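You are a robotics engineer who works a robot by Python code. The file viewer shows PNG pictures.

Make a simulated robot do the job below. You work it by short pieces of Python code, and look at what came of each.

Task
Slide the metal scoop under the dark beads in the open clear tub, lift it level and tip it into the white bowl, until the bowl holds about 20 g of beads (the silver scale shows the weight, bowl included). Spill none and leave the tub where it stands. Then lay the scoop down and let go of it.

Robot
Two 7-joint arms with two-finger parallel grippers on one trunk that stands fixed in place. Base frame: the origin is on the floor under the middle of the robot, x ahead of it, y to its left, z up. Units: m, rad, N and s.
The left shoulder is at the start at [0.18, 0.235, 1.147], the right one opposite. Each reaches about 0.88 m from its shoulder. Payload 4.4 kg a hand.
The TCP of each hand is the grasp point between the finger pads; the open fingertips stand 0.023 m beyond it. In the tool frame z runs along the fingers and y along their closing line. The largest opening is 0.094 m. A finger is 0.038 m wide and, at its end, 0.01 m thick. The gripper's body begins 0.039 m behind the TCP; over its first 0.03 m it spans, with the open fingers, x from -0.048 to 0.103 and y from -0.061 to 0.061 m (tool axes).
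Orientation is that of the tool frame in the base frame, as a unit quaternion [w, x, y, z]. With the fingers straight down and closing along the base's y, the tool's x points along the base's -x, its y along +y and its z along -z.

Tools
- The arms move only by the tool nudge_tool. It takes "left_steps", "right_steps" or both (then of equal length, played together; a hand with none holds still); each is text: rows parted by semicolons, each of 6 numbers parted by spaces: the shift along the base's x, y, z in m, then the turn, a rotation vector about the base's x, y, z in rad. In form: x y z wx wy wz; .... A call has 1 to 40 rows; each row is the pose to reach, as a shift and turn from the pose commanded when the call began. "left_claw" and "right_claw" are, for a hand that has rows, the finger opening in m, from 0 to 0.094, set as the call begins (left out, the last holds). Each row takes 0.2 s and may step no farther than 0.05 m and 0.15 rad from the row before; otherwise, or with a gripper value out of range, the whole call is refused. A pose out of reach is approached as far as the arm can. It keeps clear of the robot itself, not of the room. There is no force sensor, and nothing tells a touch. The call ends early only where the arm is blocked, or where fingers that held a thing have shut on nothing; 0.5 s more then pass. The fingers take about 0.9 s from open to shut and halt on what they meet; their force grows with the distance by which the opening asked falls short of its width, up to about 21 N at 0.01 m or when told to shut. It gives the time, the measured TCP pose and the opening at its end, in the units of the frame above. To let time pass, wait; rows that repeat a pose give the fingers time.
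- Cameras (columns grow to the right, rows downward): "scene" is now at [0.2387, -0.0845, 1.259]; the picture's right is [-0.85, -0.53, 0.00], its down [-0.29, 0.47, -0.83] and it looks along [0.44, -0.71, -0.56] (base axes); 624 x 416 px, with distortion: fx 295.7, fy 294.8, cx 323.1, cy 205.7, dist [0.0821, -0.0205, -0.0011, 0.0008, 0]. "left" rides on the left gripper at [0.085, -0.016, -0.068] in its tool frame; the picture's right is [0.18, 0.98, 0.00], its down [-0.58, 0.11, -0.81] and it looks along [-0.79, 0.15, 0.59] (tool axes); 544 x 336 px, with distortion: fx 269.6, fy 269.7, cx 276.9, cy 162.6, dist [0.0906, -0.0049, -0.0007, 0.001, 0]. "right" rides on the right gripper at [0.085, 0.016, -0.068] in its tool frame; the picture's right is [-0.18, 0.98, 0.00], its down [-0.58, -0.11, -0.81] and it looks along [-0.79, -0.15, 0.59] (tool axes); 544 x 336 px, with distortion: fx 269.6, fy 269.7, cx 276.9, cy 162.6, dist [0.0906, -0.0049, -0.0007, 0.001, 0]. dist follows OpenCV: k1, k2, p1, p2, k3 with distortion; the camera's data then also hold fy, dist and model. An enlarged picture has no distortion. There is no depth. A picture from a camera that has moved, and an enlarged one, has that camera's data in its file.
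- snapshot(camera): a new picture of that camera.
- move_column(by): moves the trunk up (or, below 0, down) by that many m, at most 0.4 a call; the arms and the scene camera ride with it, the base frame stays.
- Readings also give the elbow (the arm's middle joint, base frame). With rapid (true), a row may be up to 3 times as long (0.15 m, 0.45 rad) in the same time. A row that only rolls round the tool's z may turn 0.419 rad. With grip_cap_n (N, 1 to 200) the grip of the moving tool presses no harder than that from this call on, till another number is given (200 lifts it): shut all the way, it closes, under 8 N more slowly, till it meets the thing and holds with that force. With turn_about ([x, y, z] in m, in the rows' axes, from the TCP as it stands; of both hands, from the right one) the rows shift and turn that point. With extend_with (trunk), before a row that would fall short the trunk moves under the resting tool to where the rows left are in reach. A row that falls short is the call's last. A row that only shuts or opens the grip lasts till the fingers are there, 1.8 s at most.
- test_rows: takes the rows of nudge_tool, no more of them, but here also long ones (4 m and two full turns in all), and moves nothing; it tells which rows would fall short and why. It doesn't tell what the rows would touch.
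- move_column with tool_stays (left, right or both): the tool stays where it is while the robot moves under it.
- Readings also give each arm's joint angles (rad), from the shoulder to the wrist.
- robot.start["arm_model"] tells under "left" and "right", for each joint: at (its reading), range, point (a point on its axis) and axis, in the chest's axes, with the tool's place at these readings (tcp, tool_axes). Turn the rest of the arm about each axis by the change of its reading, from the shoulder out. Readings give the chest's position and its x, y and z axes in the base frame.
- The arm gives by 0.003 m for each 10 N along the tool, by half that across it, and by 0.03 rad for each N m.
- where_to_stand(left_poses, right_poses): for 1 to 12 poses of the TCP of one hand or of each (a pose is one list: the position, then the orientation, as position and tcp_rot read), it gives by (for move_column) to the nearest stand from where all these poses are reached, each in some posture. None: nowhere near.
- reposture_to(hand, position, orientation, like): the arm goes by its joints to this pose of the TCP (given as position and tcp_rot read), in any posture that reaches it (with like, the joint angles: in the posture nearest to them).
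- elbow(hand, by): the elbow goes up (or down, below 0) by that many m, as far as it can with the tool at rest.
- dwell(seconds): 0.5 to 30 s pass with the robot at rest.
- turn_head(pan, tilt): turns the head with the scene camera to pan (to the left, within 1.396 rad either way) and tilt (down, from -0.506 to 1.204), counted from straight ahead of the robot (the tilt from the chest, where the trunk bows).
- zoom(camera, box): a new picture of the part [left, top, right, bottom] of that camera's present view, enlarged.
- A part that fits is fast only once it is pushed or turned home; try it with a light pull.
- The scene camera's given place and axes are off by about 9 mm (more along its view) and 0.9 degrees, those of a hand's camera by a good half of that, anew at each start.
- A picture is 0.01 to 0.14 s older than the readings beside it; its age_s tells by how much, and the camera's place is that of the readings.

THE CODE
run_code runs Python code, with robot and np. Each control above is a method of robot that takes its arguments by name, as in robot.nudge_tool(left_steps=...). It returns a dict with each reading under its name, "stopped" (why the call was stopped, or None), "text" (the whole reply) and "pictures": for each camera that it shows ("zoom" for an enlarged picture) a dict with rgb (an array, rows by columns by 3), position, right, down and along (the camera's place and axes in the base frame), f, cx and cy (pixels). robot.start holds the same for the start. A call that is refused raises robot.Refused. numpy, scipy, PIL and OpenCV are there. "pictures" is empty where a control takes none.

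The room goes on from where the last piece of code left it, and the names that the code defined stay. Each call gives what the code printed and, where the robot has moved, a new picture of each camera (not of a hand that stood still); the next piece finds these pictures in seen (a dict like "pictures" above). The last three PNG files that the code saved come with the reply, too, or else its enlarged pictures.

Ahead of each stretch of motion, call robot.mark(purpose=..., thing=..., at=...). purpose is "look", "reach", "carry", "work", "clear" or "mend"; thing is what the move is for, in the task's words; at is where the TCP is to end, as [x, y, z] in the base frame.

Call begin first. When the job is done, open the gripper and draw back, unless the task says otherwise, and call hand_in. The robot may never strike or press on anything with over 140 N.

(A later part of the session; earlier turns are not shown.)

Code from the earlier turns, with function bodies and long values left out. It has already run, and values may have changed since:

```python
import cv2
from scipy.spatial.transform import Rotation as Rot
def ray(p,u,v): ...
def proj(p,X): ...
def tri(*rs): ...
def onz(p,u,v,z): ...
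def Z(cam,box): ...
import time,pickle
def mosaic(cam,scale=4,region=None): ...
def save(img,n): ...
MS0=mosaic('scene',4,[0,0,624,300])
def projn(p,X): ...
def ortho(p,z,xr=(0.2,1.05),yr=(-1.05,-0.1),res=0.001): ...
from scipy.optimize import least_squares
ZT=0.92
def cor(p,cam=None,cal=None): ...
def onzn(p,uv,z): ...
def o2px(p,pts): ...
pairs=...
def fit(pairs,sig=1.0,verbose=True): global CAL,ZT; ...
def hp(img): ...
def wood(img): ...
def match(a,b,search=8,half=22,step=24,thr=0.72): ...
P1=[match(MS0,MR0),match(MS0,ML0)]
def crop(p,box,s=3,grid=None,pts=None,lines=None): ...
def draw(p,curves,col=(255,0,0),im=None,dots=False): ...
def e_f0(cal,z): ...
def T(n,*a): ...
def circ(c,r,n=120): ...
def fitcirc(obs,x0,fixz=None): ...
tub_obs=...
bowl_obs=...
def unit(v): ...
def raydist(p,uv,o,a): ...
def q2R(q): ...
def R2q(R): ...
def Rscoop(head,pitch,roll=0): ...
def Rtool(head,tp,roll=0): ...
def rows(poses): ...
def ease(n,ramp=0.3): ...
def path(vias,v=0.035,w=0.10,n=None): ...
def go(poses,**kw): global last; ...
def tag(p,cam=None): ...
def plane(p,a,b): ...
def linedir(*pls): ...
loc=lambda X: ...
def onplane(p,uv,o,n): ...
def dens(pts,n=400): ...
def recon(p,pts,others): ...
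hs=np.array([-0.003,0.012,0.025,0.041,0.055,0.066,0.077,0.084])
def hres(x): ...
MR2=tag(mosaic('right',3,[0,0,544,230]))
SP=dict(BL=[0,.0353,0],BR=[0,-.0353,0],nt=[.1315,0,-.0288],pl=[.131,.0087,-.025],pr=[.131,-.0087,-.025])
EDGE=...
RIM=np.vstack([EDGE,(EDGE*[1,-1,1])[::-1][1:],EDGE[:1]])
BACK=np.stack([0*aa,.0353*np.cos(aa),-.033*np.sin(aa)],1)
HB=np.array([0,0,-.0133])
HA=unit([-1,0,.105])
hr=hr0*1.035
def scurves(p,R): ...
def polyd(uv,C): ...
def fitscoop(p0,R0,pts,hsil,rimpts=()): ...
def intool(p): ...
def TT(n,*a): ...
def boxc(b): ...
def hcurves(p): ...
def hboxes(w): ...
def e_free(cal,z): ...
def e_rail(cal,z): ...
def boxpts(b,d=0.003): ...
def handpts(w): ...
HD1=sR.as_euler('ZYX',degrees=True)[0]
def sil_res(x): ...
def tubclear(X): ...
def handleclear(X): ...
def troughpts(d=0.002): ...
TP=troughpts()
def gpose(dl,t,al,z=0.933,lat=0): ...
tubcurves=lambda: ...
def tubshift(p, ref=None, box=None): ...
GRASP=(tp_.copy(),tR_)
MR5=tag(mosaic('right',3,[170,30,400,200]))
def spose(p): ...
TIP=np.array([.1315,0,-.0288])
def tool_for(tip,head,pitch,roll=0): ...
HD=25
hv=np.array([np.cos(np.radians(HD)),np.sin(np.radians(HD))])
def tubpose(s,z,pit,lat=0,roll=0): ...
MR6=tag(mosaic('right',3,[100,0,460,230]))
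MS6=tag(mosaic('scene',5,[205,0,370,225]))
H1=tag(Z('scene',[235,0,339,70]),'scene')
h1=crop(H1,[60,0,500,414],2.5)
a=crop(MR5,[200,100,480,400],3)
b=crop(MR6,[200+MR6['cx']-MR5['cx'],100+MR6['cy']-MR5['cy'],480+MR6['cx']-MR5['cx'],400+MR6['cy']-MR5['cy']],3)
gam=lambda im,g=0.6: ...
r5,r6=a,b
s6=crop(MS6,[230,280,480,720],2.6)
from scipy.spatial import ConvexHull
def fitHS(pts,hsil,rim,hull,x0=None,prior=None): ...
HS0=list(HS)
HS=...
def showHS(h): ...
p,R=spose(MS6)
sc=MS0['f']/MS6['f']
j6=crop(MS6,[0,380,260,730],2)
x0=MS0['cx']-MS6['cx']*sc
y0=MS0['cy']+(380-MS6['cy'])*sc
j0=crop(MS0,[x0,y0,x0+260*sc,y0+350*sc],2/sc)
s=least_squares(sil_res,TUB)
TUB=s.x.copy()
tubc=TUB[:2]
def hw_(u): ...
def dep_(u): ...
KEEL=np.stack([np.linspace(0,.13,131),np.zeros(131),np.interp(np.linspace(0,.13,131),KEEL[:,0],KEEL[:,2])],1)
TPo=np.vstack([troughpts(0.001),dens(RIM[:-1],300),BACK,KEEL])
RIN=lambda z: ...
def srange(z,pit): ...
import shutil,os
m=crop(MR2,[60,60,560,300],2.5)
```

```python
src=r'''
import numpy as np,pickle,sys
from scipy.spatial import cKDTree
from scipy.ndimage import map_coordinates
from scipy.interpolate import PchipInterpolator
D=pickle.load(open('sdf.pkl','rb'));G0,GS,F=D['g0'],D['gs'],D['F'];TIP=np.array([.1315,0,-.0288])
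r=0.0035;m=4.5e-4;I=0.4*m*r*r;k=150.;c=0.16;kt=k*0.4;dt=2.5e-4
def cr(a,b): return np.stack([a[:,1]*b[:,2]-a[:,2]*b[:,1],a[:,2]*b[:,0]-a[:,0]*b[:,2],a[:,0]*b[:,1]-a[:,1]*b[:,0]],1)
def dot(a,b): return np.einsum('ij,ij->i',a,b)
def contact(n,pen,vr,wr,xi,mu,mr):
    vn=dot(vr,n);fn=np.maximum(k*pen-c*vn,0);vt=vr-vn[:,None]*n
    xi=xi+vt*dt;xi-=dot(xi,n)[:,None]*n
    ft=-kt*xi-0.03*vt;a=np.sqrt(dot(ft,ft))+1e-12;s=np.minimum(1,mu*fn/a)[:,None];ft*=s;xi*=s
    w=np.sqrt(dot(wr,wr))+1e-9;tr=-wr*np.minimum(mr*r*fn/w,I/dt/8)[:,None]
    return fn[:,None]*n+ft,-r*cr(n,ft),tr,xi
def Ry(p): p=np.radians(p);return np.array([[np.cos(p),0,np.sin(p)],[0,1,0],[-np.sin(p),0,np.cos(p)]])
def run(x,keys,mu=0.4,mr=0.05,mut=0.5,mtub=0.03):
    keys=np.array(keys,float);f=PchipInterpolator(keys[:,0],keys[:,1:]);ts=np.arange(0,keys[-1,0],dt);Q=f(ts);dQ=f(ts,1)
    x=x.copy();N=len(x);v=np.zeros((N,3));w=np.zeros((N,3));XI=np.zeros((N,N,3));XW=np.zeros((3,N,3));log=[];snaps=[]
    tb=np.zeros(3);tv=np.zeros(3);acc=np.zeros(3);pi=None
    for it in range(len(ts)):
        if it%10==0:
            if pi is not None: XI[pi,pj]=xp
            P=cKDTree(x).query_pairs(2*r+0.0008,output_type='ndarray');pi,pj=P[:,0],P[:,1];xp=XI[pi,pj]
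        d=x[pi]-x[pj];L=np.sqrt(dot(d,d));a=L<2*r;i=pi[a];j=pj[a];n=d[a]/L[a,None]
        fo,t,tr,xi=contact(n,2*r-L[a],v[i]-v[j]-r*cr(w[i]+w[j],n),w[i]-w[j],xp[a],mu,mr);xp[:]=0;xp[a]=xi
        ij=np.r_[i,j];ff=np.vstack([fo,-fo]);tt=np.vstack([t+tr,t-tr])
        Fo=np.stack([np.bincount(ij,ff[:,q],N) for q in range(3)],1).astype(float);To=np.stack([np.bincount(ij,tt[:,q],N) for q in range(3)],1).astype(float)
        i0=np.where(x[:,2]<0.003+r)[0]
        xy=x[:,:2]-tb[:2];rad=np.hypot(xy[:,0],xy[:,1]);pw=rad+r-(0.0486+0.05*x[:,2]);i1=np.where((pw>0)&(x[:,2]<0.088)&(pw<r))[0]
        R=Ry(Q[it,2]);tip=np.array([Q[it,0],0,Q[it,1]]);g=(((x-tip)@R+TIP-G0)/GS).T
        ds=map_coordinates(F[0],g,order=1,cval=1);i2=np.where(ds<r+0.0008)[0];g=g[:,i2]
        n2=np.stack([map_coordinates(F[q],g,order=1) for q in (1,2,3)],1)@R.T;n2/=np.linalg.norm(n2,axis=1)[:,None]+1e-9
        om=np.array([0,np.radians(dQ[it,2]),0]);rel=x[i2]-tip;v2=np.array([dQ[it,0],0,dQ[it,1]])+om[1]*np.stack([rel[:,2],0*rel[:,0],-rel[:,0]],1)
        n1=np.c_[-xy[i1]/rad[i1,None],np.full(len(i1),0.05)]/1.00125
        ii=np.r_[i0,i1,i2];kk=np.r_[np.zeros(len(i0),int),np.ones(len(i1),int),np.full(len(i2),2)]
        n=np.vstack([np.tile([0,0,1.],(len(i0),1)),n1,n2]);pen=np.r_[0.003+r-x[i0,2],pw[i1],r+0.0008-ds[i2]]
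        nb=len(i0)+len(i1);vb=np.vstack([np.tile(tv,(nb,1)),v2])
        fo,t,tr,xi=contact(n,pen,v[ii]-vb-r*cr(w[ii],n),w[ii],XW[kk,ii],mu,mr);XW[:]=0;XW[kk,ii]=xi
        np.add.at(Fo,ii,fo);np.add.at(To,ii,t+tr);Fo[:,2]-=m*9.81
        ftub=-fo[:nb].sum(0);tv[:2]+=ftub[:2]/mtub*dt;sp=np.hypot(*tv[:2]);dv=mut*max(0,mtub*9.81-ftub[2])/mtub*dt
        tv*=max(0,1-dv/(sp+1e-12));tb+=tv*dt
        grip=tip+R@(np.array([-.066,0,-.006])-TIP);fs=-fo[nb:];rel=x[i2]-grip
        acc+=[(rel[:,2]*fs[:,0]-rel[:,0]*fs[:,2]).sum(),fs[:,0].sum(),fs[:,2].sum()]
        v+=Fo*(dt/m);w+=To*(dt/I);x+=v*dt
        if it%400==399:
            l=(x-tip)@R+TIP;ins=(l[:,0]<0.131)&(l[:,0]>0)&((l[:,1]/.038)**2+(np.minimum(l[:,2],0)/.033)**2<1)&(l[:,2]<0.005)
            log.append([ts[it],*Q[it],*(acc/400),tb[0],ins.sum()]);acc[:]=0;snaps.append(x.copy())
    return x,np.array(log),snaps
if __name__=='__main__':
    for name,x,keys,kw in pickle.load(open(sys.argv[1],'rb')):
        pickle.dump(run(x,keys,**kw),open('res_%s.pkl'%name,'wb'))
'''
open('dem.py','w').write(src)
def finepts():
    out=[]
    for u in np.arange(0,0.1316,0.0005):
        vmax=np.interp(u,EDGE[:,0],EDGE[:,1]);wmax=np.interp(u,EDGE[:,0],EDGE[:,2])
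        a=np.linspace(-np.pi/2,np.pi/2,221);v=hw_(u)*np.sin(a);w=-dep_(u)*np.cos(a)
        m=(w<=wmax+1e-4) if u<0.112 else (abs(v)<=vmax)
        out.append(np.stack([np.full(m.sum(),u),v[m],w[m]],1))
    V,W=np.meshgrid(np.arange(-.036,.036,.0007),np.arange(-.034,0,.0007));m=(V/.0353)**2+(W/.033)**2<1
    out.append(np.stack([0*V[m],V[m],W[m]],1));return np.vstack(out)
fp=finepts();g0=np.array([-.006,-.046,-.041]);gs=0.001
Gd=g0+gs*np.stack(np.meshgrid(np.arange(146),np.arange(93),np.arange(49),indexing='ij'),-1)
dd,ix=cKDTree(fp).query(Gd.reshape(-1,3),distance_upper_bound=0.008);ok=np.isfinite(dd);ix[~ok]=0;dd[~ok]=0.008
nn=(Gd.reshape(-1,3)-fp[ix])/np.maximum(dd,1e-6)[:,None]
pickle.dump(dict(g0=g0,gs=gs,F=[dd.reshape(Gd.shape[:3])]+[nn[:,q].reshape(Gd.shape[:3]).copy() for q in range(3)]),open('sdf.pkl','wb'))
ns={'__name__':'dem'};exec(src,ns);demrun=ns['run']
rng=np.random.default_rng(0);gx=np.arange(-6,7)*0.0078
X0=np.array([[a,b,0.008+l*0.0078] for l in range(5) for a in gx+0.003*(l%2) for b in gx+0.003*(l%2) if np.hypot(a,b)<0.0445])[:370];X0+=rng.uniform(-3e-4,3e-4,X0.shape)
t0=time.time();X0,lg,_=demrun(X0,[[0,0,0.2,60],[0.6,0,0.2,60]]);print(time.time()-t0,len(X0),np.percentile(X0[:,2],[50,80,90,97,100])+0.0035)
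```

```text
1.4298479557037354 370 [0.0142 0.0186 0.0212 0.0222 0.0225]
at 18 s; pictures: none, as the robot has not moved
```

```python
import subprocess,sys
def minpitch(z,mf=0.002,mn=0.002):
    for p in np.arange(3,75,0.25):
        a,b,_=srange(z,p)
        if b-mf>=a+mn: return p,b-mf
def rise(t0,z0,dur,mf=0.002,mn=0.002):
    zs=[z for z in (0.906,0.915,0.925,0.935,0.945,0.955,0.965,0.975,0.982) if z>z0+0.003];zs=[z0]+zs;out=[]
    for z in zs:
        p,s=minpitch(z,mf,mn);out.append([t0+dur*(z-z0)/(0.982-z0),s,z-0.9,p])
    out.append([t0+dur*1.25,out[-1][1],0.1,-3]);out.append([t0+dur*1.25+0.6,out[-1][1],0.125,-12])
    return out
R1=rise(2.2,0.907,1.6);print(np.array(R1))
def batch(jobs):
    pr_=[]
    for i in (0,1):
        pickle.dump(jobs[i::2],open(f'job{i}.pkl','wb'));pr_.append(subprocess.Popen([sys.executable,'dem.py',f'job{i}.pkl'],env=dict(os.environ,OMP_NUM_THREADS='1')))
    for p in pr_: p.wait()
    for j in jobs:
        x,lg,sn=pickle.load(open(f'res_{j[0]}.pkl','rb'))
        print(j[0],'n end',lg[-1,-1],'n max',lg[:,-1].max(),'torque',lg[:,4].min().round(3),lg[:,4].max().round(3),'Fz max',lg[:,6].max().round(2),'tub mm',(lg[-1,7]*1e3).round(1),'out',int(((np.hypot(x[:,0],x[:,1])>0.07)&(x[:,2]<0.02)).sum()))
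cands={
'A':[[0,-0.012,0.026,68],[0.8,-0.009,0.007,67]]+R1,
'B':[[0,-0.008,0.026,60],[0.8,0.004,0.007,60]]+R1,
'C':[[0,0.002,0.026,54],[1.2,0.016,0.007,54]]+R1,
'D':[[0,0.012,0.026,49],[1.7,0.029,0.007,49]]+R1,
'Bf':[[0,-0.008,0.026,60],[0.8,0.004,0.007,60]]+rise(1.8,0.907,0.8),
'Af':[[0,-0.012,0.026,68],[0.8,-0.009,0.007,67]]+rise(1.8,0.907,0.8)}
t0=time.time();batch([(n,X0,k,dict(mu=0.4,mr=0.05)) for n,k in cands.items()]);print(time.time()-t0)
```

```text
[[  2.2      0.0393   0.007   44.5   ]
 [  2.3707   0.041    0.015   41.    ]
 [  2.584    0.043    0.025   36.75  ]
 [  2.7973   0.0451   0.035   31.75  ]
 [  3.0107   0.0466   0.045   26.75  ]
 [  3.224    0.0476   0.055   21.5   ]
 [  3.4373   0.0486   0.065   16.25  ]
 [  3.6507   0.0495   0.075   10.75  ]
 [  3.8      0.0502   0.082    6.75  ]
 [  4.2      0.0502   0.1     -3.    ]
 [  4.8      0.0502   0.125  -12.    ]]
A n end 53.0 n max 79.0 torque -0.062 0.148 Fz max 0.52 tub mm 0.7 out 7
B n end 48.0 n max 66.0 torque -0.045 0.123 Fz max 0.54 tub mm 0.0 out 5
C n end 26.0 n max 40.0 torque -0.061 0.119 Fz max 0.74 tub mm 0.0 out 3
D n end 16.0 n max 24.0 torque -0.105 0.081 Fz max 1.09 tub mm 0.0 out 0
Bf n end 51.0 n max 64.0 torque -0.054 0.113 Fz max 0.58 tub mm 0.0 out 4
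Af n end 57.0 n max 79.0 torque -0.064 0.125 Fz max 0.46 tub mm 0.4 out 8
34.5430052280426
at 18 s; pictures: none, as the robot has not moved
```

```python
x,lg,sn=pickle.load(open('res_B.pkl','rb'));print(lg[::2])
def ending(t0,k=1.0):
    return [[t0+k*a,s,z,p] for a,s,z,p in [(0,.0385,.008,45.5),(.2,.0405,.016,41.5),(.4,.0425,.026,37),(.6,.0445,.037,31.5),(.8,.046,.049,25.5),(1.0,.047,.061,19),(1.2,.047,.072,13.5),(1.4,.044,.081,8),(1.6,.037,.089,2),(1.8,.028,.099,-3.5),(2.0,.022,.110,-8),(2.4,.018,.124,-13),(2.8,.018,.124,-13)]]
cands={
'A':[[0,-0.012,0.026,68],[0.8,-0.009,0.007,67]]+ending(2.2),
'B':[[0,-0.008,0.026,60],[0.8,0.004,0.007,60]]+ending(2.2)}
jobs=[(n+str(i),X0,k,kw) for n,k in cands.items() for i,kw in enumerate([dict(mu=0.4,mr=0.05),dict(mu=0.25,mr=0.01),dict(mu=0.55,mr=0.2)])]
batch(jobs)
```

```text
[[  0.0998  -0.0068   0.0227  60.       0.       0.       0.       0.       0.    ]
 [  0.2998  -0.0042   0.0162  60.       0.0085  -0.1903   0.3245   0.       2.    ]
 [  0.4998  -0.0012   0.0107  60.      -0.038    0.0183   0.4548   0.      10.    ]
 [  0.6997   0.0022   0.0075  60.      -0.0042  -0.1958   0.5149   0.      21.    ]
 [  0.8998   0.006    0.007   59.8781   0.004   -0.2337   0.4699   0.      33.    ]
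 [  1.0998   0.0109   0.007   58.9592   0.0367  -0.4076   0.4323   0.      37.    ]
 [  1.2997   0.0166   0.007   57.2739   0.021   -0.3579   0.476    0.      47.    ]
 [  1.4998   0.0225   0.007   54.9824   0.0192  -0.3033   0.3444   0.      47.    ]
 [  1.6998   0.0284   0.007   52.2451   0.0227  -0.4338   0.48     0.      54.    ]
 [  1.8998   0.0336   0.007   49.2224   0.0801  -0.7774   0.3984   0.      61.    ]
 [  2.0998   0.0377   0.007   46.0746   0.0698  -0.6293   0.218    0.      66.    ]
 [  2.2997   0.0403   0.0109  42.532    0.1093  -0.7338  -0.0366   0.      61.    ]
 [  2.4998   0.0422   0.0211  38.4722   0.1055  -0.4907  -0.2984   0.      58.    ]
 [  2.6997   0.0442   0.0304  34.0831   0.1233  -0.586   -0.3475   0.      56.    ]
 [  2.8998   0.0459   0.0398  29.3642   0.0713  -0.2145  -0.3165   0.      56.    ]
 [  3.0998   0.0471   0.0492  24.5759   0.0603  -0.1382  -0.2961   0.      56.    ]
 [  3.2997   0.0479   0.0586  19.6458   0.0472  -0.0463  -0.2637   0.      56.    ]
 [  3.4998   0.0488   0.0679  14.6663   0.0442  -0.0171  -0.2532   0.      56.    ]
 [  3.6997   0.0498   0.0773   9.4343   0.0443  -0.0186  -0.2476   0.      54.    ]
 [  3.8998   0.0502   0.0866   4.1409   0.0386  -0.0007  -0.2179   0.      49.    ]
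 [  4.0998   0.0502   0.0956  -0.8914   0.0378   0.0021  -0.212    0.      48.    ]
 [  4.2998   0.0502   0.1043  -4.8424   0.037    0.0014  -0.2116   0.      48.    ]
 [  4.4997   0.0502   0.1128  -8.2083   0.0348   0.0076  -0.2093   0.      48.    ]
 [  4.6997   0.0502   0.121  -10.9415   0.0304   0.0064  -0.2102   0.      48.    ]]
A0 n end 45.0 n max 71.0 torque -0.062 0.131 Fz max 0.45 tub mm 0.0 out 0
A1 n end 41.0 n max 74.0 torque -0.053 0.11 Fz max 0.47 tub mm 0.0 out 3
A2 n end 52.0 n max 78.0 torque -0.117 0.157 Fz max 0.92 tub mm 1.1 out 0
B0 n end 37.0 n max 60.0 torque -0.045 0.126 Fz max 0.53 tub mm 0.0 out 0
B1 n end 34.0 n max 55.0 torque -0.02 0.078 Fz max 0.58 tub mm 0.0 out 1
B2 n end 40.0 n max 65.0 torque -0.06 0.148 Fz max 0.72 tub mm 0.5 out 0
at 18 s; pictures: none, as the robot has not moved
```

```python
def state(p=None):
    p=p or tag({});o,R=spose(p);tip=o+R.apply(TIP);d=tip[:2]-tubc
    e=(Rscoop(HD,0).inv()*R).as_euler('YZX',degrees=True)
    X=o+R.apply(TPo);low=X[:,2].min();X=X[X[:,2]<TUB[4]+0.001]
    out=dict(s=d@hv,lat=d@[-hv[1],hv[0]],z=tip[2],pitch=e[0],yaw=e[1],roll=e[2],low=low)
    if len(X):
        gp=RIN(X[:,2])-np.linalg.norm(X[:,:2]-tubc,axis=1);f=(X[:,:2]-tubc)@hv>0
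        out.update(far=gp[f].min() if f.any() else 1,near=gp[~f].min() if (~f).any() else 1)
    print({k:round(float(v),4) for k,v in out.items()});return out
def look(box=(205,40,370,225),curves=True):
    S=tag(mosaic('scene',5,list(box)));Hh=tag(Z('right',[225,58,345,160]),'right')
    im=draw(S,scurves(*spose(S))+tubcurves())
    save(np.hstack([S['rgb'],im]),'a.png')
    h=crop(Hh,[0,0,Hh['rgb'].shape[1],Hh['rgb'].shape[0]],2)
    save(gam(np.hstack([h['rgb'],draw(h,scurves(*spose(h))+tubcurves())])),'b.png')
    print('tub shift',tubshift(S));return S,h
state()
ps=path([tubpose(-0.016,0.965,66),tubpose(-0.011,0.926,66),tubpose(-0.004,0.908,65)],v=0.012,w=0.1)
for p,R in ps: state(dict(tcp=p,R=R))
print(robot.test_rows(right_steps=rows(ps))['text'])
robot.mark(purpose='work',thing='dark beads in the clear tub',at=list(ps[-1][0]))
r=go(ps);state()
S7,h7=look()
```

```text
{'s': -0.0215, 'lat': 0.0037, 'z': 1.0201, 'pitch': 66.1892, 'yaw': 1.2598, 'roll': 0.3494, 'low': 1.0201}
{'s': -0.0221, 'lat': 0.0043, 'z': 1.0171, 'pitch': 66.3896, 'yaw': 1.4287, 'roll': 0.3774, 'low': 1.0171}
{'s': -0.0213, 'lat': 0.0035, 'z': 1.0109, 'pitch': 66.3167, 'yaw': 1.1587, 'roll': 0.3069, 'low': 1.0109}
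{'s': -0.0203, 'lat': 0.0024, 'z': 1.0016, 'pitch': 66.2156, 'yaw': 0.7861, 'roll': 0.2089, 'low': 1.0016}
{'s': -0.019, 'lat': 0.0012, 'z': 0.9907, 'pitch': 66.1149, 'yaw': 0.4175, 'roll': 0.1114, 'low': 0.9908}
{'s': -0.0176, 'lat': 0.0004, 'z': 0.9797, 'pitch': 66.0401, 'yaw': 0.1453, 'roll': 0.0388, 'low': 0.9797, 'far': 1.0, 'near': 0.0246}
{'s': -0.0164, 'lat': -0.0, 'z': 0.9686, 'pitch': 66.0026, 'yaw': 0.0094, 'roll': 0.0025, 'low': 0.9686, 'far': 1.0, 'near': 0.0186}
{'s': -0.0152, 'lat': 0.0, 'z': 0.9575, 'pitch': 66.0, 'yaw': 0.0, 'roll': 0.0, 'low': 0.9576, 'far': 1.0, 'near': 0.0158}
{'s': -0.0139, 'lat': 0.0, 'z': 0.9465, 'pitch': 66.0, 'yaw': 0.0, 'roll': 0.0, 'low': 0.9465, 'far': 1.0, 'near': 0.0141}
{'s': -0.0124, 'lat': 0.0, 'z': 0.9354, 'pitch': 66.0, 'yaw': 0.0, 'roll': 0.0, 'low': 0.9354, 'far': 1.0, 'near': 0.0115}
{'s': -0.0107, 'lat': 0.0, 'z': 0.9246, 'pitch': 65.991, 'yaw': 0.0, 'roll': 0.0, 'low': 0.9246, 'far': 1.0, 'near': 0.0087}
{'s': -0.0077, 'lat': 0.0, 'z': 0.9158, 'pitch': 65.5939, 'yaw': 0.0, 'roll': 0.0, 'low': 0.9158, 'far': 1.0, 'near': 0.0071}
{'s': -0.005, 'lat': 0.0, 'z': 0.91, 'pitch': 65.1553, 'yaw': 0.0, 'roll': 0.0, 'low': 0.91, 'far': 1.0, 'near': 0.0064}
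{'s': -0.004, 'lat': 0.0, 'z': 0.908, 'pitch': 65.0, 'yaw': 0.0, 'roll': 0.0, 'low': 0.908, 'far': 0.0133, 'near': 0.0063}
every row is in reach
t 20.8 stopped None pos [0.5886, -0.5074, 1.0996] err [ 0.0001 -0.0001 -0.0007] [0.0007 0.0021 0.0035] w 0.0222 q [-0.356, 2.299, 0.51, 1.438, 2.224, -1.723, -0.138] elbow [0.3132, -0.5201, 1.3208]
{'s': -0.0043, 'lat': 0.0003, 'z': 0.9072, 'pitch': 65.0934, 'yaw': 0.1613, 'roll': -0.1447, 'low': 0.9072, 'far': 1.0, 'near': 0.0057}
tub shift (np.float64(0.0), np.float64(0.0), 0.88)
at 21 s; pictures: scene, right, a.png
```

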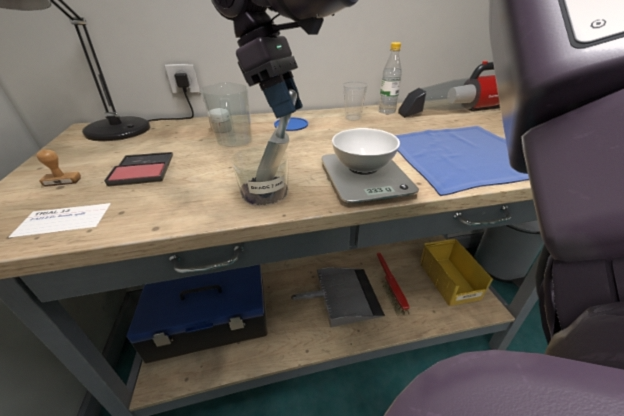

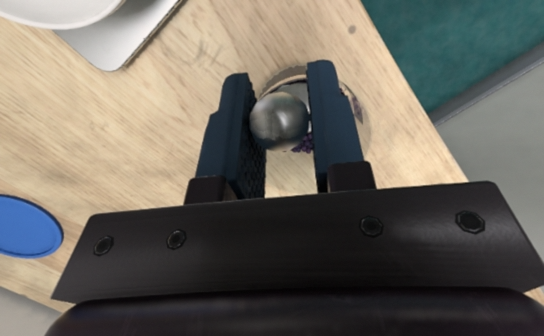

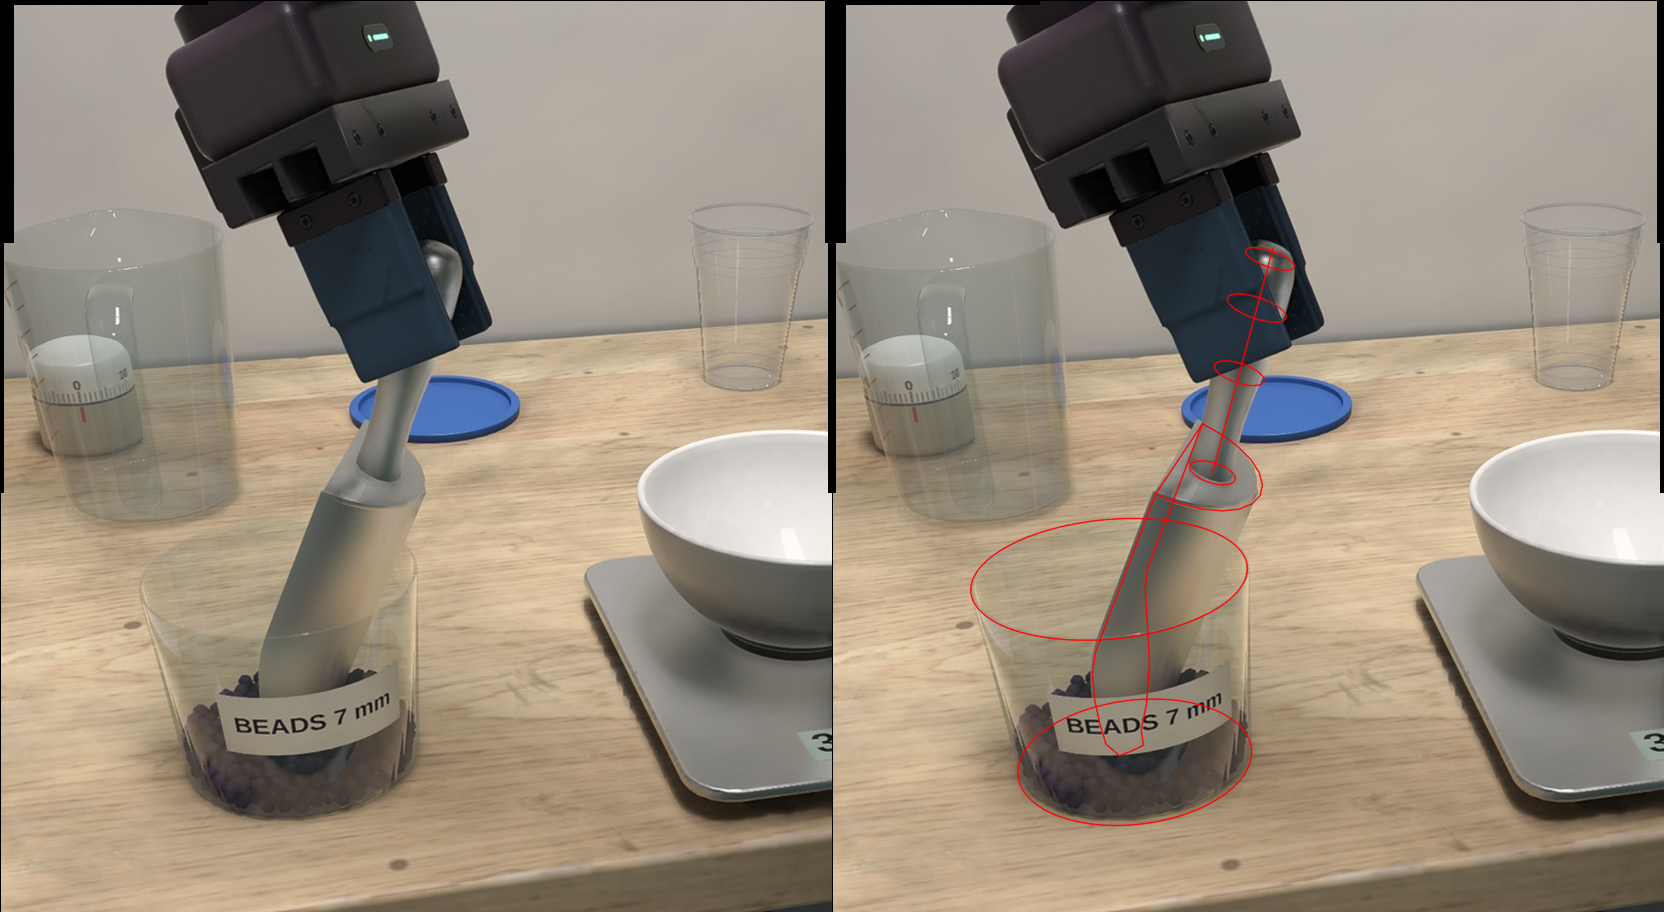

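```python
def like(p,ref):
    s=ref['f']/p['f'];M=np.array([[s,0,ref['cx']-s*p['cx']],[0,s,ref['cy']-s*p['cy']]])
    q=dict(p);q.update(rgb=cv2.warpAffine(p['rgb'],M,ref['rgb'].shape[1::-1],flags=cv2.INTER_CUBIC),f=ref['f'],cx=ref['cx'],cy=ref['cy']);return q
r7=like(h7,r6)
save(gam(np.hstack([r6['rgb'],r7['rgb']])),'b.png')
s7=crop(S7,[230,330,480,720],2.4);save(s7['rgb'],'c.png')
```

```text
at 21 s; pictures: b.png, c.png
```

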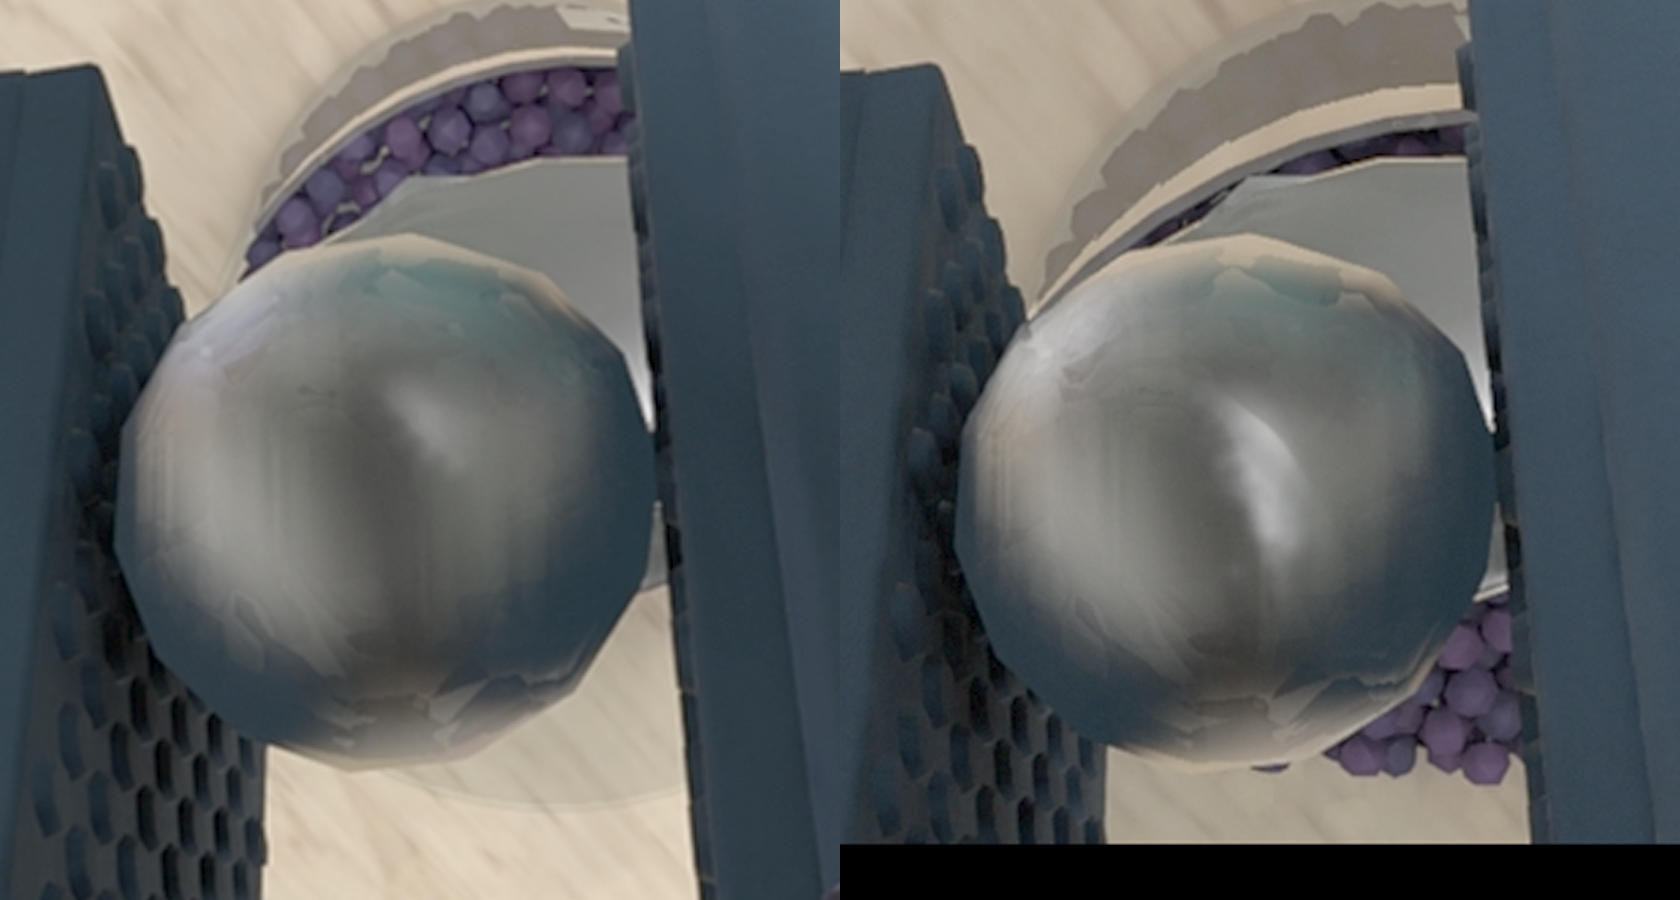

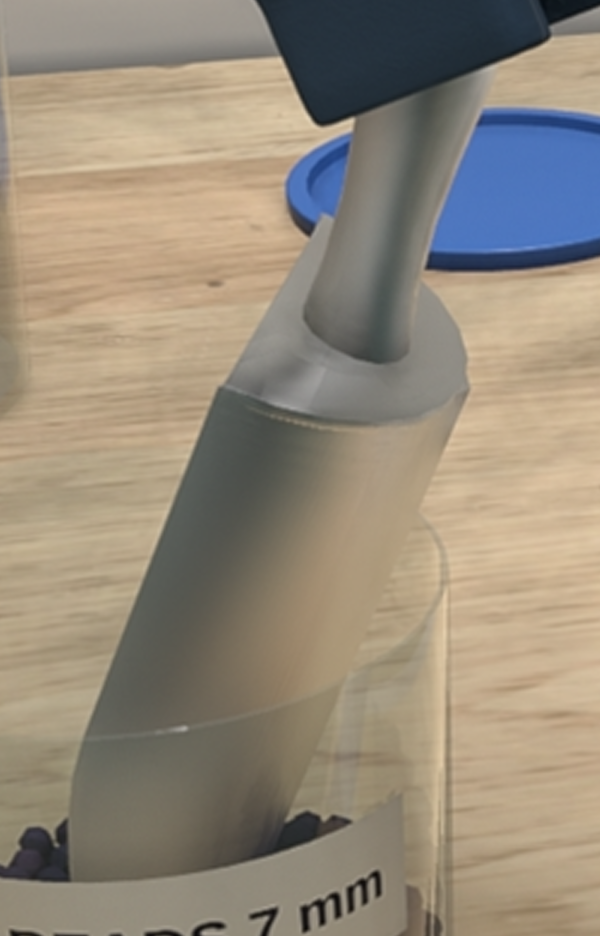

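```python
HS=fitHS([(s6,'BL',(258,160)),(r6,'keel',(405,176)),(r6,'hend',(385,502)),(s7,'BL',(220,388)),(s7,'BR',(324,212)),(s7,'BR',(324,212))],
 [(h1,[(560,645),(540,795),(515,905),(765,585),(678,835),(652,960),(845,265),(822,380)])],[(r6,[(655,590)])],
 [(s6,[(180,400),(100,650),(83,740),(82,840),(98,960),(125,1035),(170,1075),(230,1080),(262,1060),(335,870),(410,670),(490,440),(566,225),(375,70),(530,150)]),(s7,[(150,565),(85,735),(70,820),(470,390),(400,550),(290,815)])])
showHS(HS);state()
ps=path([tubpose(0.010,0.9075,60),tubpose(0.026,0.9075,52.5)],v=0.007,w=0.035)
for p,R in ps: state(dict(tcp=p,R=R))
robot.mark(purpose='work',thing='dark beads in the clear tub',at=list(ps[-1][0]))
r=go(ps);state()
def look(box=(215,75,350,215)):
    S=tag(mosaic('scene',6,list(box)));Hh=tag(Z('right',[225,58,345,170]),'right')
    save(np.hstack([S['rgb'],draw(S,scurves(*spose(S))+tubcurves())]),'a.png')
    h=like(Hh,r6);im=gam(h['rgb']).copy()
    cv2.polylines(im,[np.array([(325,244),(375,208),(405,176),(455,176),(535,157),(625,157)]),np.array([(640,593),(667,586)])],False,(255,0,0),1)
    save(im,'b.png')
    print('tub shift',tubshift(S));return S,h
S8,h8=look()
```

```text
[ 0.1 -0.1  0.3 -0.2 -0.   0.5  0.7  0.5  0.9  1.   0.9  1.  -0.6 -0.8 -0.3  0.6  0.   0.8  0.5  0.5  0.3  0.  -0.1 -0.9 -0.3  0.6  0.1 -0.4  1.4  1.4  0.4
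  0.6 -0.  -0.4 -0.5 -0.1  1.1  0.9 -0.  -1.1 -1.3 -0.5 -0.5]
sd [0.0003 0.0004 0.0002 0.0045 0.0026 0.0064]
as at grasp: euler [-49.0961   1.7347 -12.6531] tool yaw -49.71482330322259 TCP in scoop [-0.0658 -0.0014  0.0021]
{'s': -0.0029, 'lat': -0.0006, 'z': 0.9081, 'pitch': 64.6714, 'yaw': 0.0015, 'roll': -1.2444, 'low': 0.9081, 'far': 0.0131, 'near': 0.0065}
{'s': -0.0009, 'lat': -0.0008, 'z': 0.9086, 'pitch': 63.9833, 'yaw': -0.1306, 'roll': -0.9008, 'low': 0.9086, 'far': 0.0129, 'near': 0.0076}
{'s': 0.0035, 'lat': -0.0004, 'z': 0.9081, 'pitch': 62.4395, 'yaw': -0.082, 'roll': -0.4186, 'low': 0.9081, 'far': 0.0126, 'near': 0.0094}
{'s': 0.0086, 'lat': -0.0001, 'z': 0.9076, 'pitch': 60.5439, 'yaw': -0.0268, 'roll': -0.0389, 'low': 0.9076, 'far': 0.0121, 'near': 0.0104}
{'s': 0.0134, 'lat': 0.0002, 'z': 0.9073, 'pitch': 58.6236, 'yaw': 0.0651, 'roll': 0.0437, 'low': 0.9072, 'far': 0.0111, 'near': 0.0114}
{'s': 0.0178, 'lat': 0.0004, 'z': 0.9072, 'pitch': 56.6835, 'yaw': 0.1096, 'roll': 0.0789, 'low': 0.9069, 'far': 0.0099, 'near': 0.0115}
{'s': 0.0219, 'lat': 0.0003, 'z': 0.9072, 'pitch': 54.7341, 'yaw': 0.0948, 'roll': 0.0728, 'low': 0.9069, 'far': 0.0089, 'near': 0.0117}
{'s': 0.0249, 'lat': 0.0001, 'z': 0.9074, 'pitch': 53.1236, 'yaw': 0.0351, 'roll': 0.0283, 'low': 0.907, 'far': 0.0081, 'near': 0.0112}
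{'s': 0.026, 'lat': 0.0, 'z': 0.9075, 'pitch': 52.5, 'yaw': 0.0, 'roll': 0.0, 'low': 0.907, 'far': 0.0079, 'near': 0.0109}
t 23.2 stopped None pos [0.5796, -0.5108, 1.0823] err [ 0.0002  0.0009 -0.0005] [-0.0004  0.0032  0.0015] w 0.0222 q [-0.269, 2.133, 0.522, 1.553, 2.162, -1.587, -0.093] elbow [0.275, -0.5584, 1.2921]
{'s': 0.026, 'lat': 0.0011, 'z': 0.9067, 'pitch': 52.6786, 'yaw': 0.0963, 'roll': -0.0356, 'low': 0.9062, 'far': 0.0069, 'near': 0.0106}
tub shift (np.float64(-4.5), np.float64(-0.3), 0.83)
at 24 s; pictures: scene, right, a.png, b.png
```

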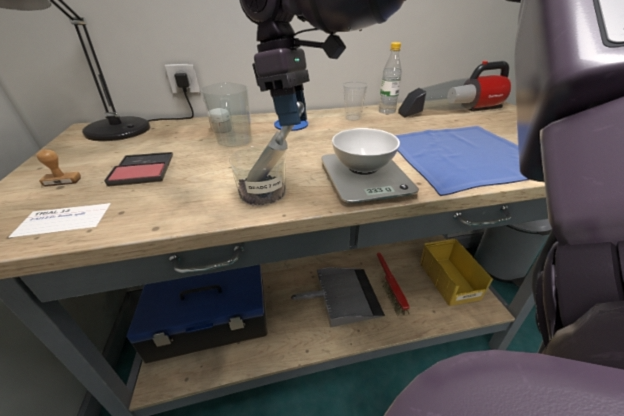

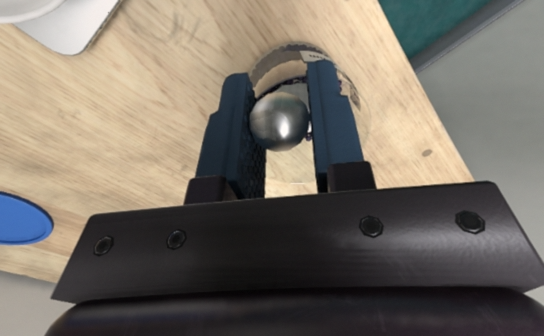

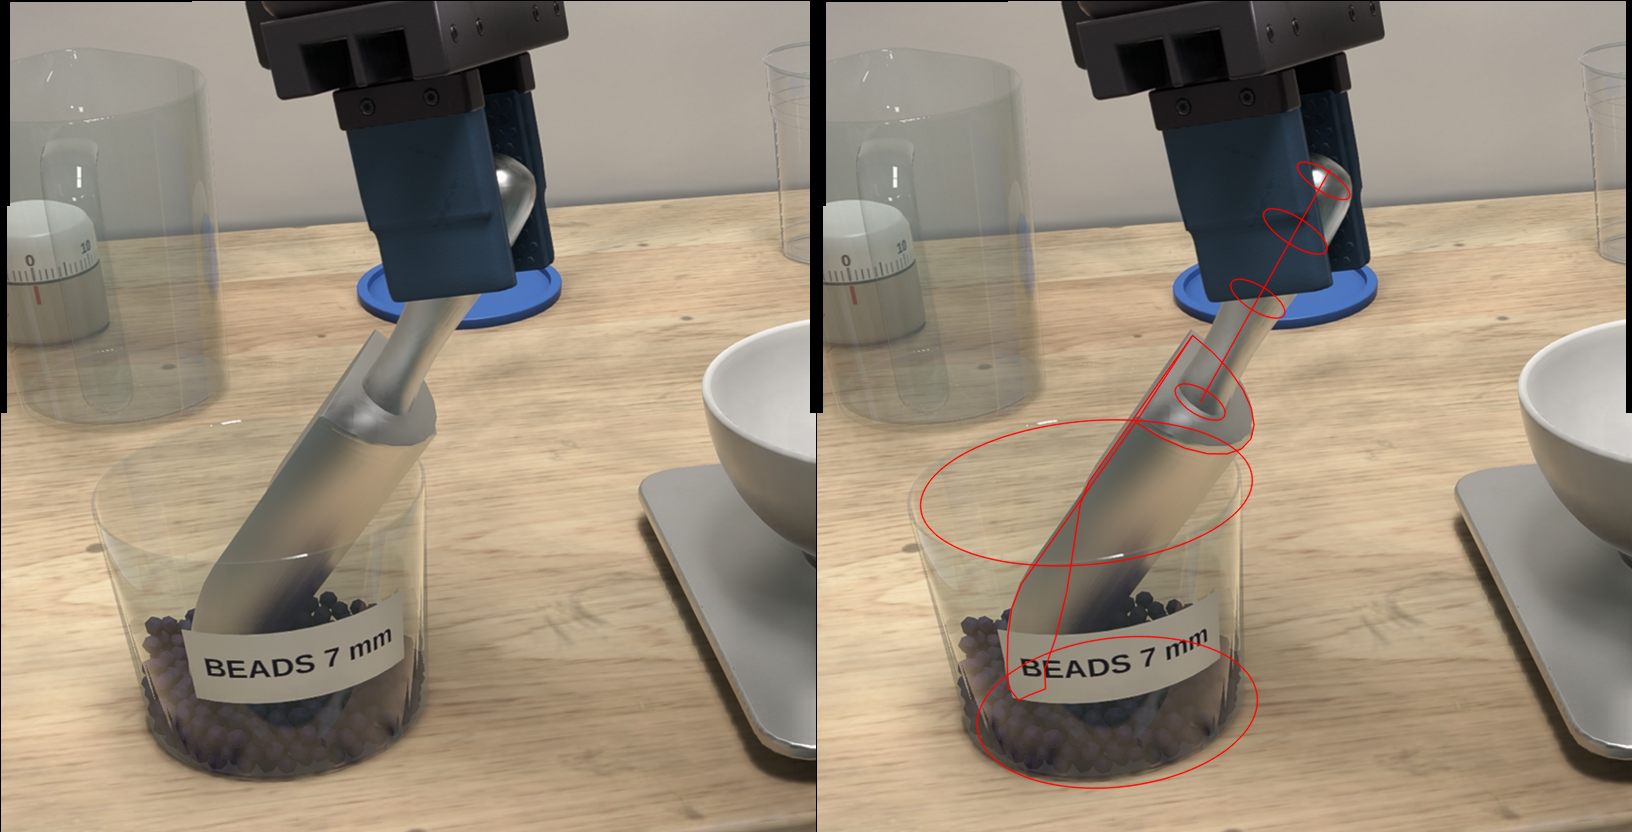

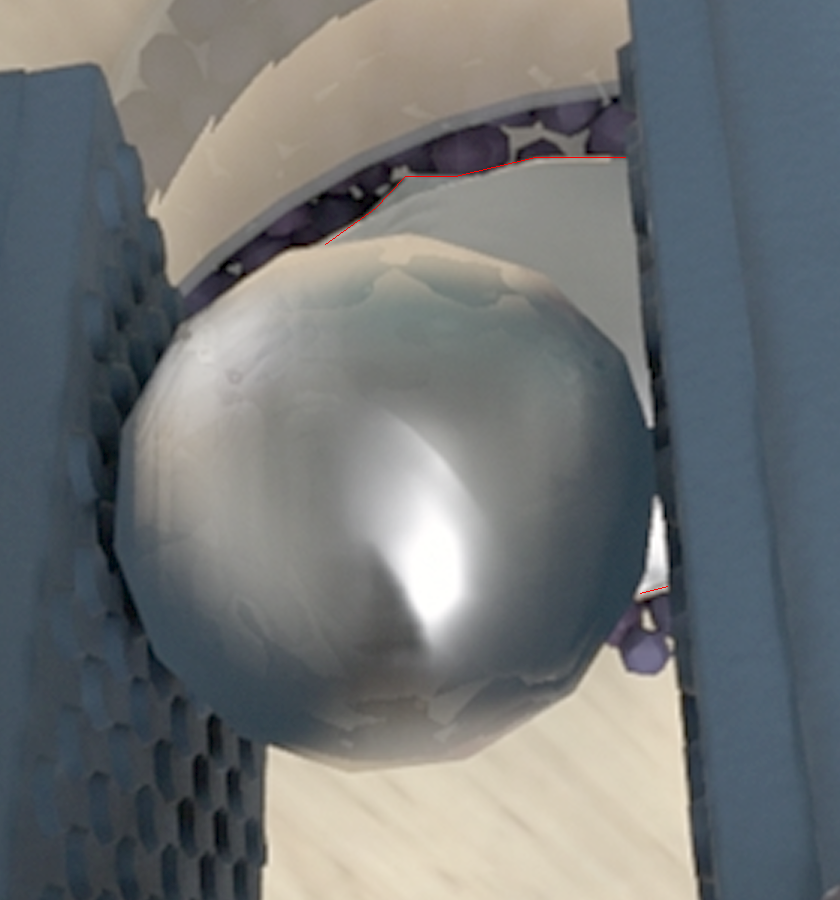

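```python
TUB0=TUB.copy()
MR8=tag(mosaic('right',3,[220,20,401,200]))
def fittub(obs):
    global tubc
    def res(x): return np.concatenate([np.linalg.norm(onzn(cor(p),np.array(uv,float),TUB[4])[:,:2]-x,axis=1)-TUB[3] for p,uv in obs])
    s=least_squares(res,TUB[:2]);TUB[:2]=s.x;tubc=TUB[:2];d=s.x-TUB0[:2];print('tub moved',d@hv,d@[-hv[1],hv[0]],np.round(s.fun*1e3,1))
fittub([(S8,[(93,497),(426,478),(228,423),(320,558)]),(h8,[(180,288),(300,190),(400,133),(500,98),(615,82)])])
save(draw(MR8,tubcurves()),'a.png')
state()
pre_=[[0,-0.011,0.026,66],[0.7,-0.003,0.008,65],[0.8,-0.003,0.008,65],[1.45,0.010,0.0075,60],[2.4,0.026,0.007,52.6],[2.6,0.026,0.007,52.6]]
KW=[dict(mu=0.4,mr=0.05,mut=0.25),dict(mu=0.5,mr=0.2,mut=0.35),dict(mu=0.4,mr=0.6,mut=0.35),dict(mu=0.55,mr=0.6,mut=0.5)]
batch([('p%d'%i,X0,pre_,kw) for i,kw in enumerate(KW)])
for i in range(4):
    x,lg,_=pickle.load(open(f'res_p{i}.pkl','rb'));print([round(float(np.sort(x[(x[:,0]-lg[-1,7]>a)&(x[:,0]-lg[-1,7]<a+0.015),2])[-3]+.0035),4) for a in np.arange(-0.045,0.04,0.015)])
for uv in [(153,617),(180,610),(328,592),(358,599)]:
    o,d=ray(cor(S8),*uv);t=np.linspace(0.5,0.8,3001);X=o+d*t[:,None];rr=np.linalg.norm(X[:,:2]-tubc,axis=1);i=np.where(rr<0.0465)[0];print(uv,X[i[0],2],X[i[-1],2])
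```

```text
tub moved 0.004023895479704366 0.0010655705589232062 [-0.2  0.9  1.5  1.9 -0.3 -0.4 -0.1 -0.1 -0.6]
{'s': 0.022, 'lat': 0.0, 'z': 0.9067, 'pitch': 52.6786, 'yaw': 0.0963, 'roll': -0.0356, 'low': 0.9062, 'far': 0.0095, 'near': 0.0065}
p0 n end 49.0 n max 51.0 torque -0.136 0.071 Fz max 0.89 tub mm 0.0 out 0
p1 n end 57.0 n max 57.0 torque -0.138 0.072 Fz max 1.02 tub mm 0.0 out 0
p2 n end 54.0 n max 54.0 torque -0.132 0.088 Fz max 0.87 tub mm 0.0 out 0
p3 n end 56.0 n max 56.0 torque -0.111 0.075 Fz max 1.01 tub mm 0.0 out 0
[0.0211, 0.0228, 0.0205, 0.0204, 0.0308, 0.0268]
[0.0211, 0.0229, 0.0208, 0.0214, 0.0305, 0.0269]
[0.0213, 0.0229, 0.0207, 0.0206, 0.0304, 0.0255]
[0.021, 0.023, 0.0207, 0.0211, 0.0292, 0.0278]
(153, 617) 0.9569847151152919 0.9339287992453587
(180, 610) 0.9646379942384238 0.9278347483796943
(328, 592) 0.9693755412455367 0.9222774381265226
(358, 599) 0.9627104310211774 0.9215414357515406
at 28 s; pictures: a.png
```

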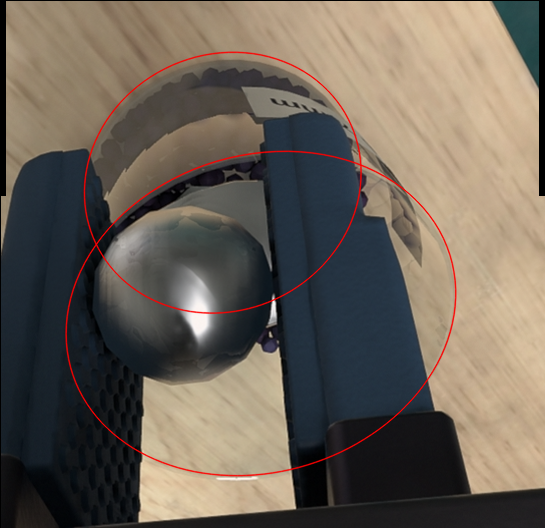

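```python
pre_=[[0,-0.011,0.026,66],[0.7,-0.003,0.008,65],[0.8,-0.003,0.008,65],[1.45,0.010,0.0075,60],[2.4,0.022,0.007,52.6],[2.6,0.022,0.007,52.6]]
kw=dict(mu=0.5,mr=0.2,mut=0.2,mtub=0.02)
batch([('p',X0,pre_,kw)]);X1,lg,_=pickle.load(open('res_p.pkl','rb'));X1[:,0]-=lg[-1,7]
tail=[[1.6,.044,.037,33],[1.9,.0455,.049,27],[2.2,.046,.061,20.5],[2.8,.046,.061,20.5]]
st=[0,.022-lg[-1,7],.007,52.6]
cands={'low':[st,[.4,.032,.0075,48.5],[.8,.038,.011,45],[1.2,.0415,.023,39.5]]+tail,
'mid':[st,[.4,.031,.0095,48],[.8,.038,.016,43],[1.2,.0415,.026,38]]+tail,
'high':[st,[.4,.029,.012,47.5],[.8,.035,.019,42.5],[1.2,.040,.028,37.5]]+tail}
batch([(n+str(i),X1,k,q) for n,k in cands.items() for i,q in enumerate([kw,dict(mu=0.4,mr=0.6,mut=0.2,mtub=0.02)])])
S,h=look()
```

```text
p n end 38.0 n max 42.0 torque -0.138 0.057 Fz max 1.02 tub mm 11.1 out 0
low0 n end 0.0 n max 45.0 torque 0.0 0.045 Fz max 0.47 tub mm 11.5 out 0
low1 n end 1.0 n max 51.0 torque 0.001 0.054 Fz max 0.45 tub mm 9.5 out 0
mid0 n end 0.0 n max 38.0 torque 0.0 0.047 Fz max 0.41 tub mm 9.7 out 0
mid1 n end 7.0 n max 45.0 torque 0.005 0.056 Fz max 0.42 tub mm 3.7 out 0
high0 n end 0.0 n max 36.0 torque 0.0 0.05 Fz max 0.3 tub mm 5.5 out 0
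high1 n end 7.0 n max 39.0 torque 0.007 0.044 Fz max 0.3 tub mm 2.4 out 0
tub shift (np.float64(-4.8), np.float64(-0.3), 0.85)
at 32 s; pictures: a.png, b.png
```

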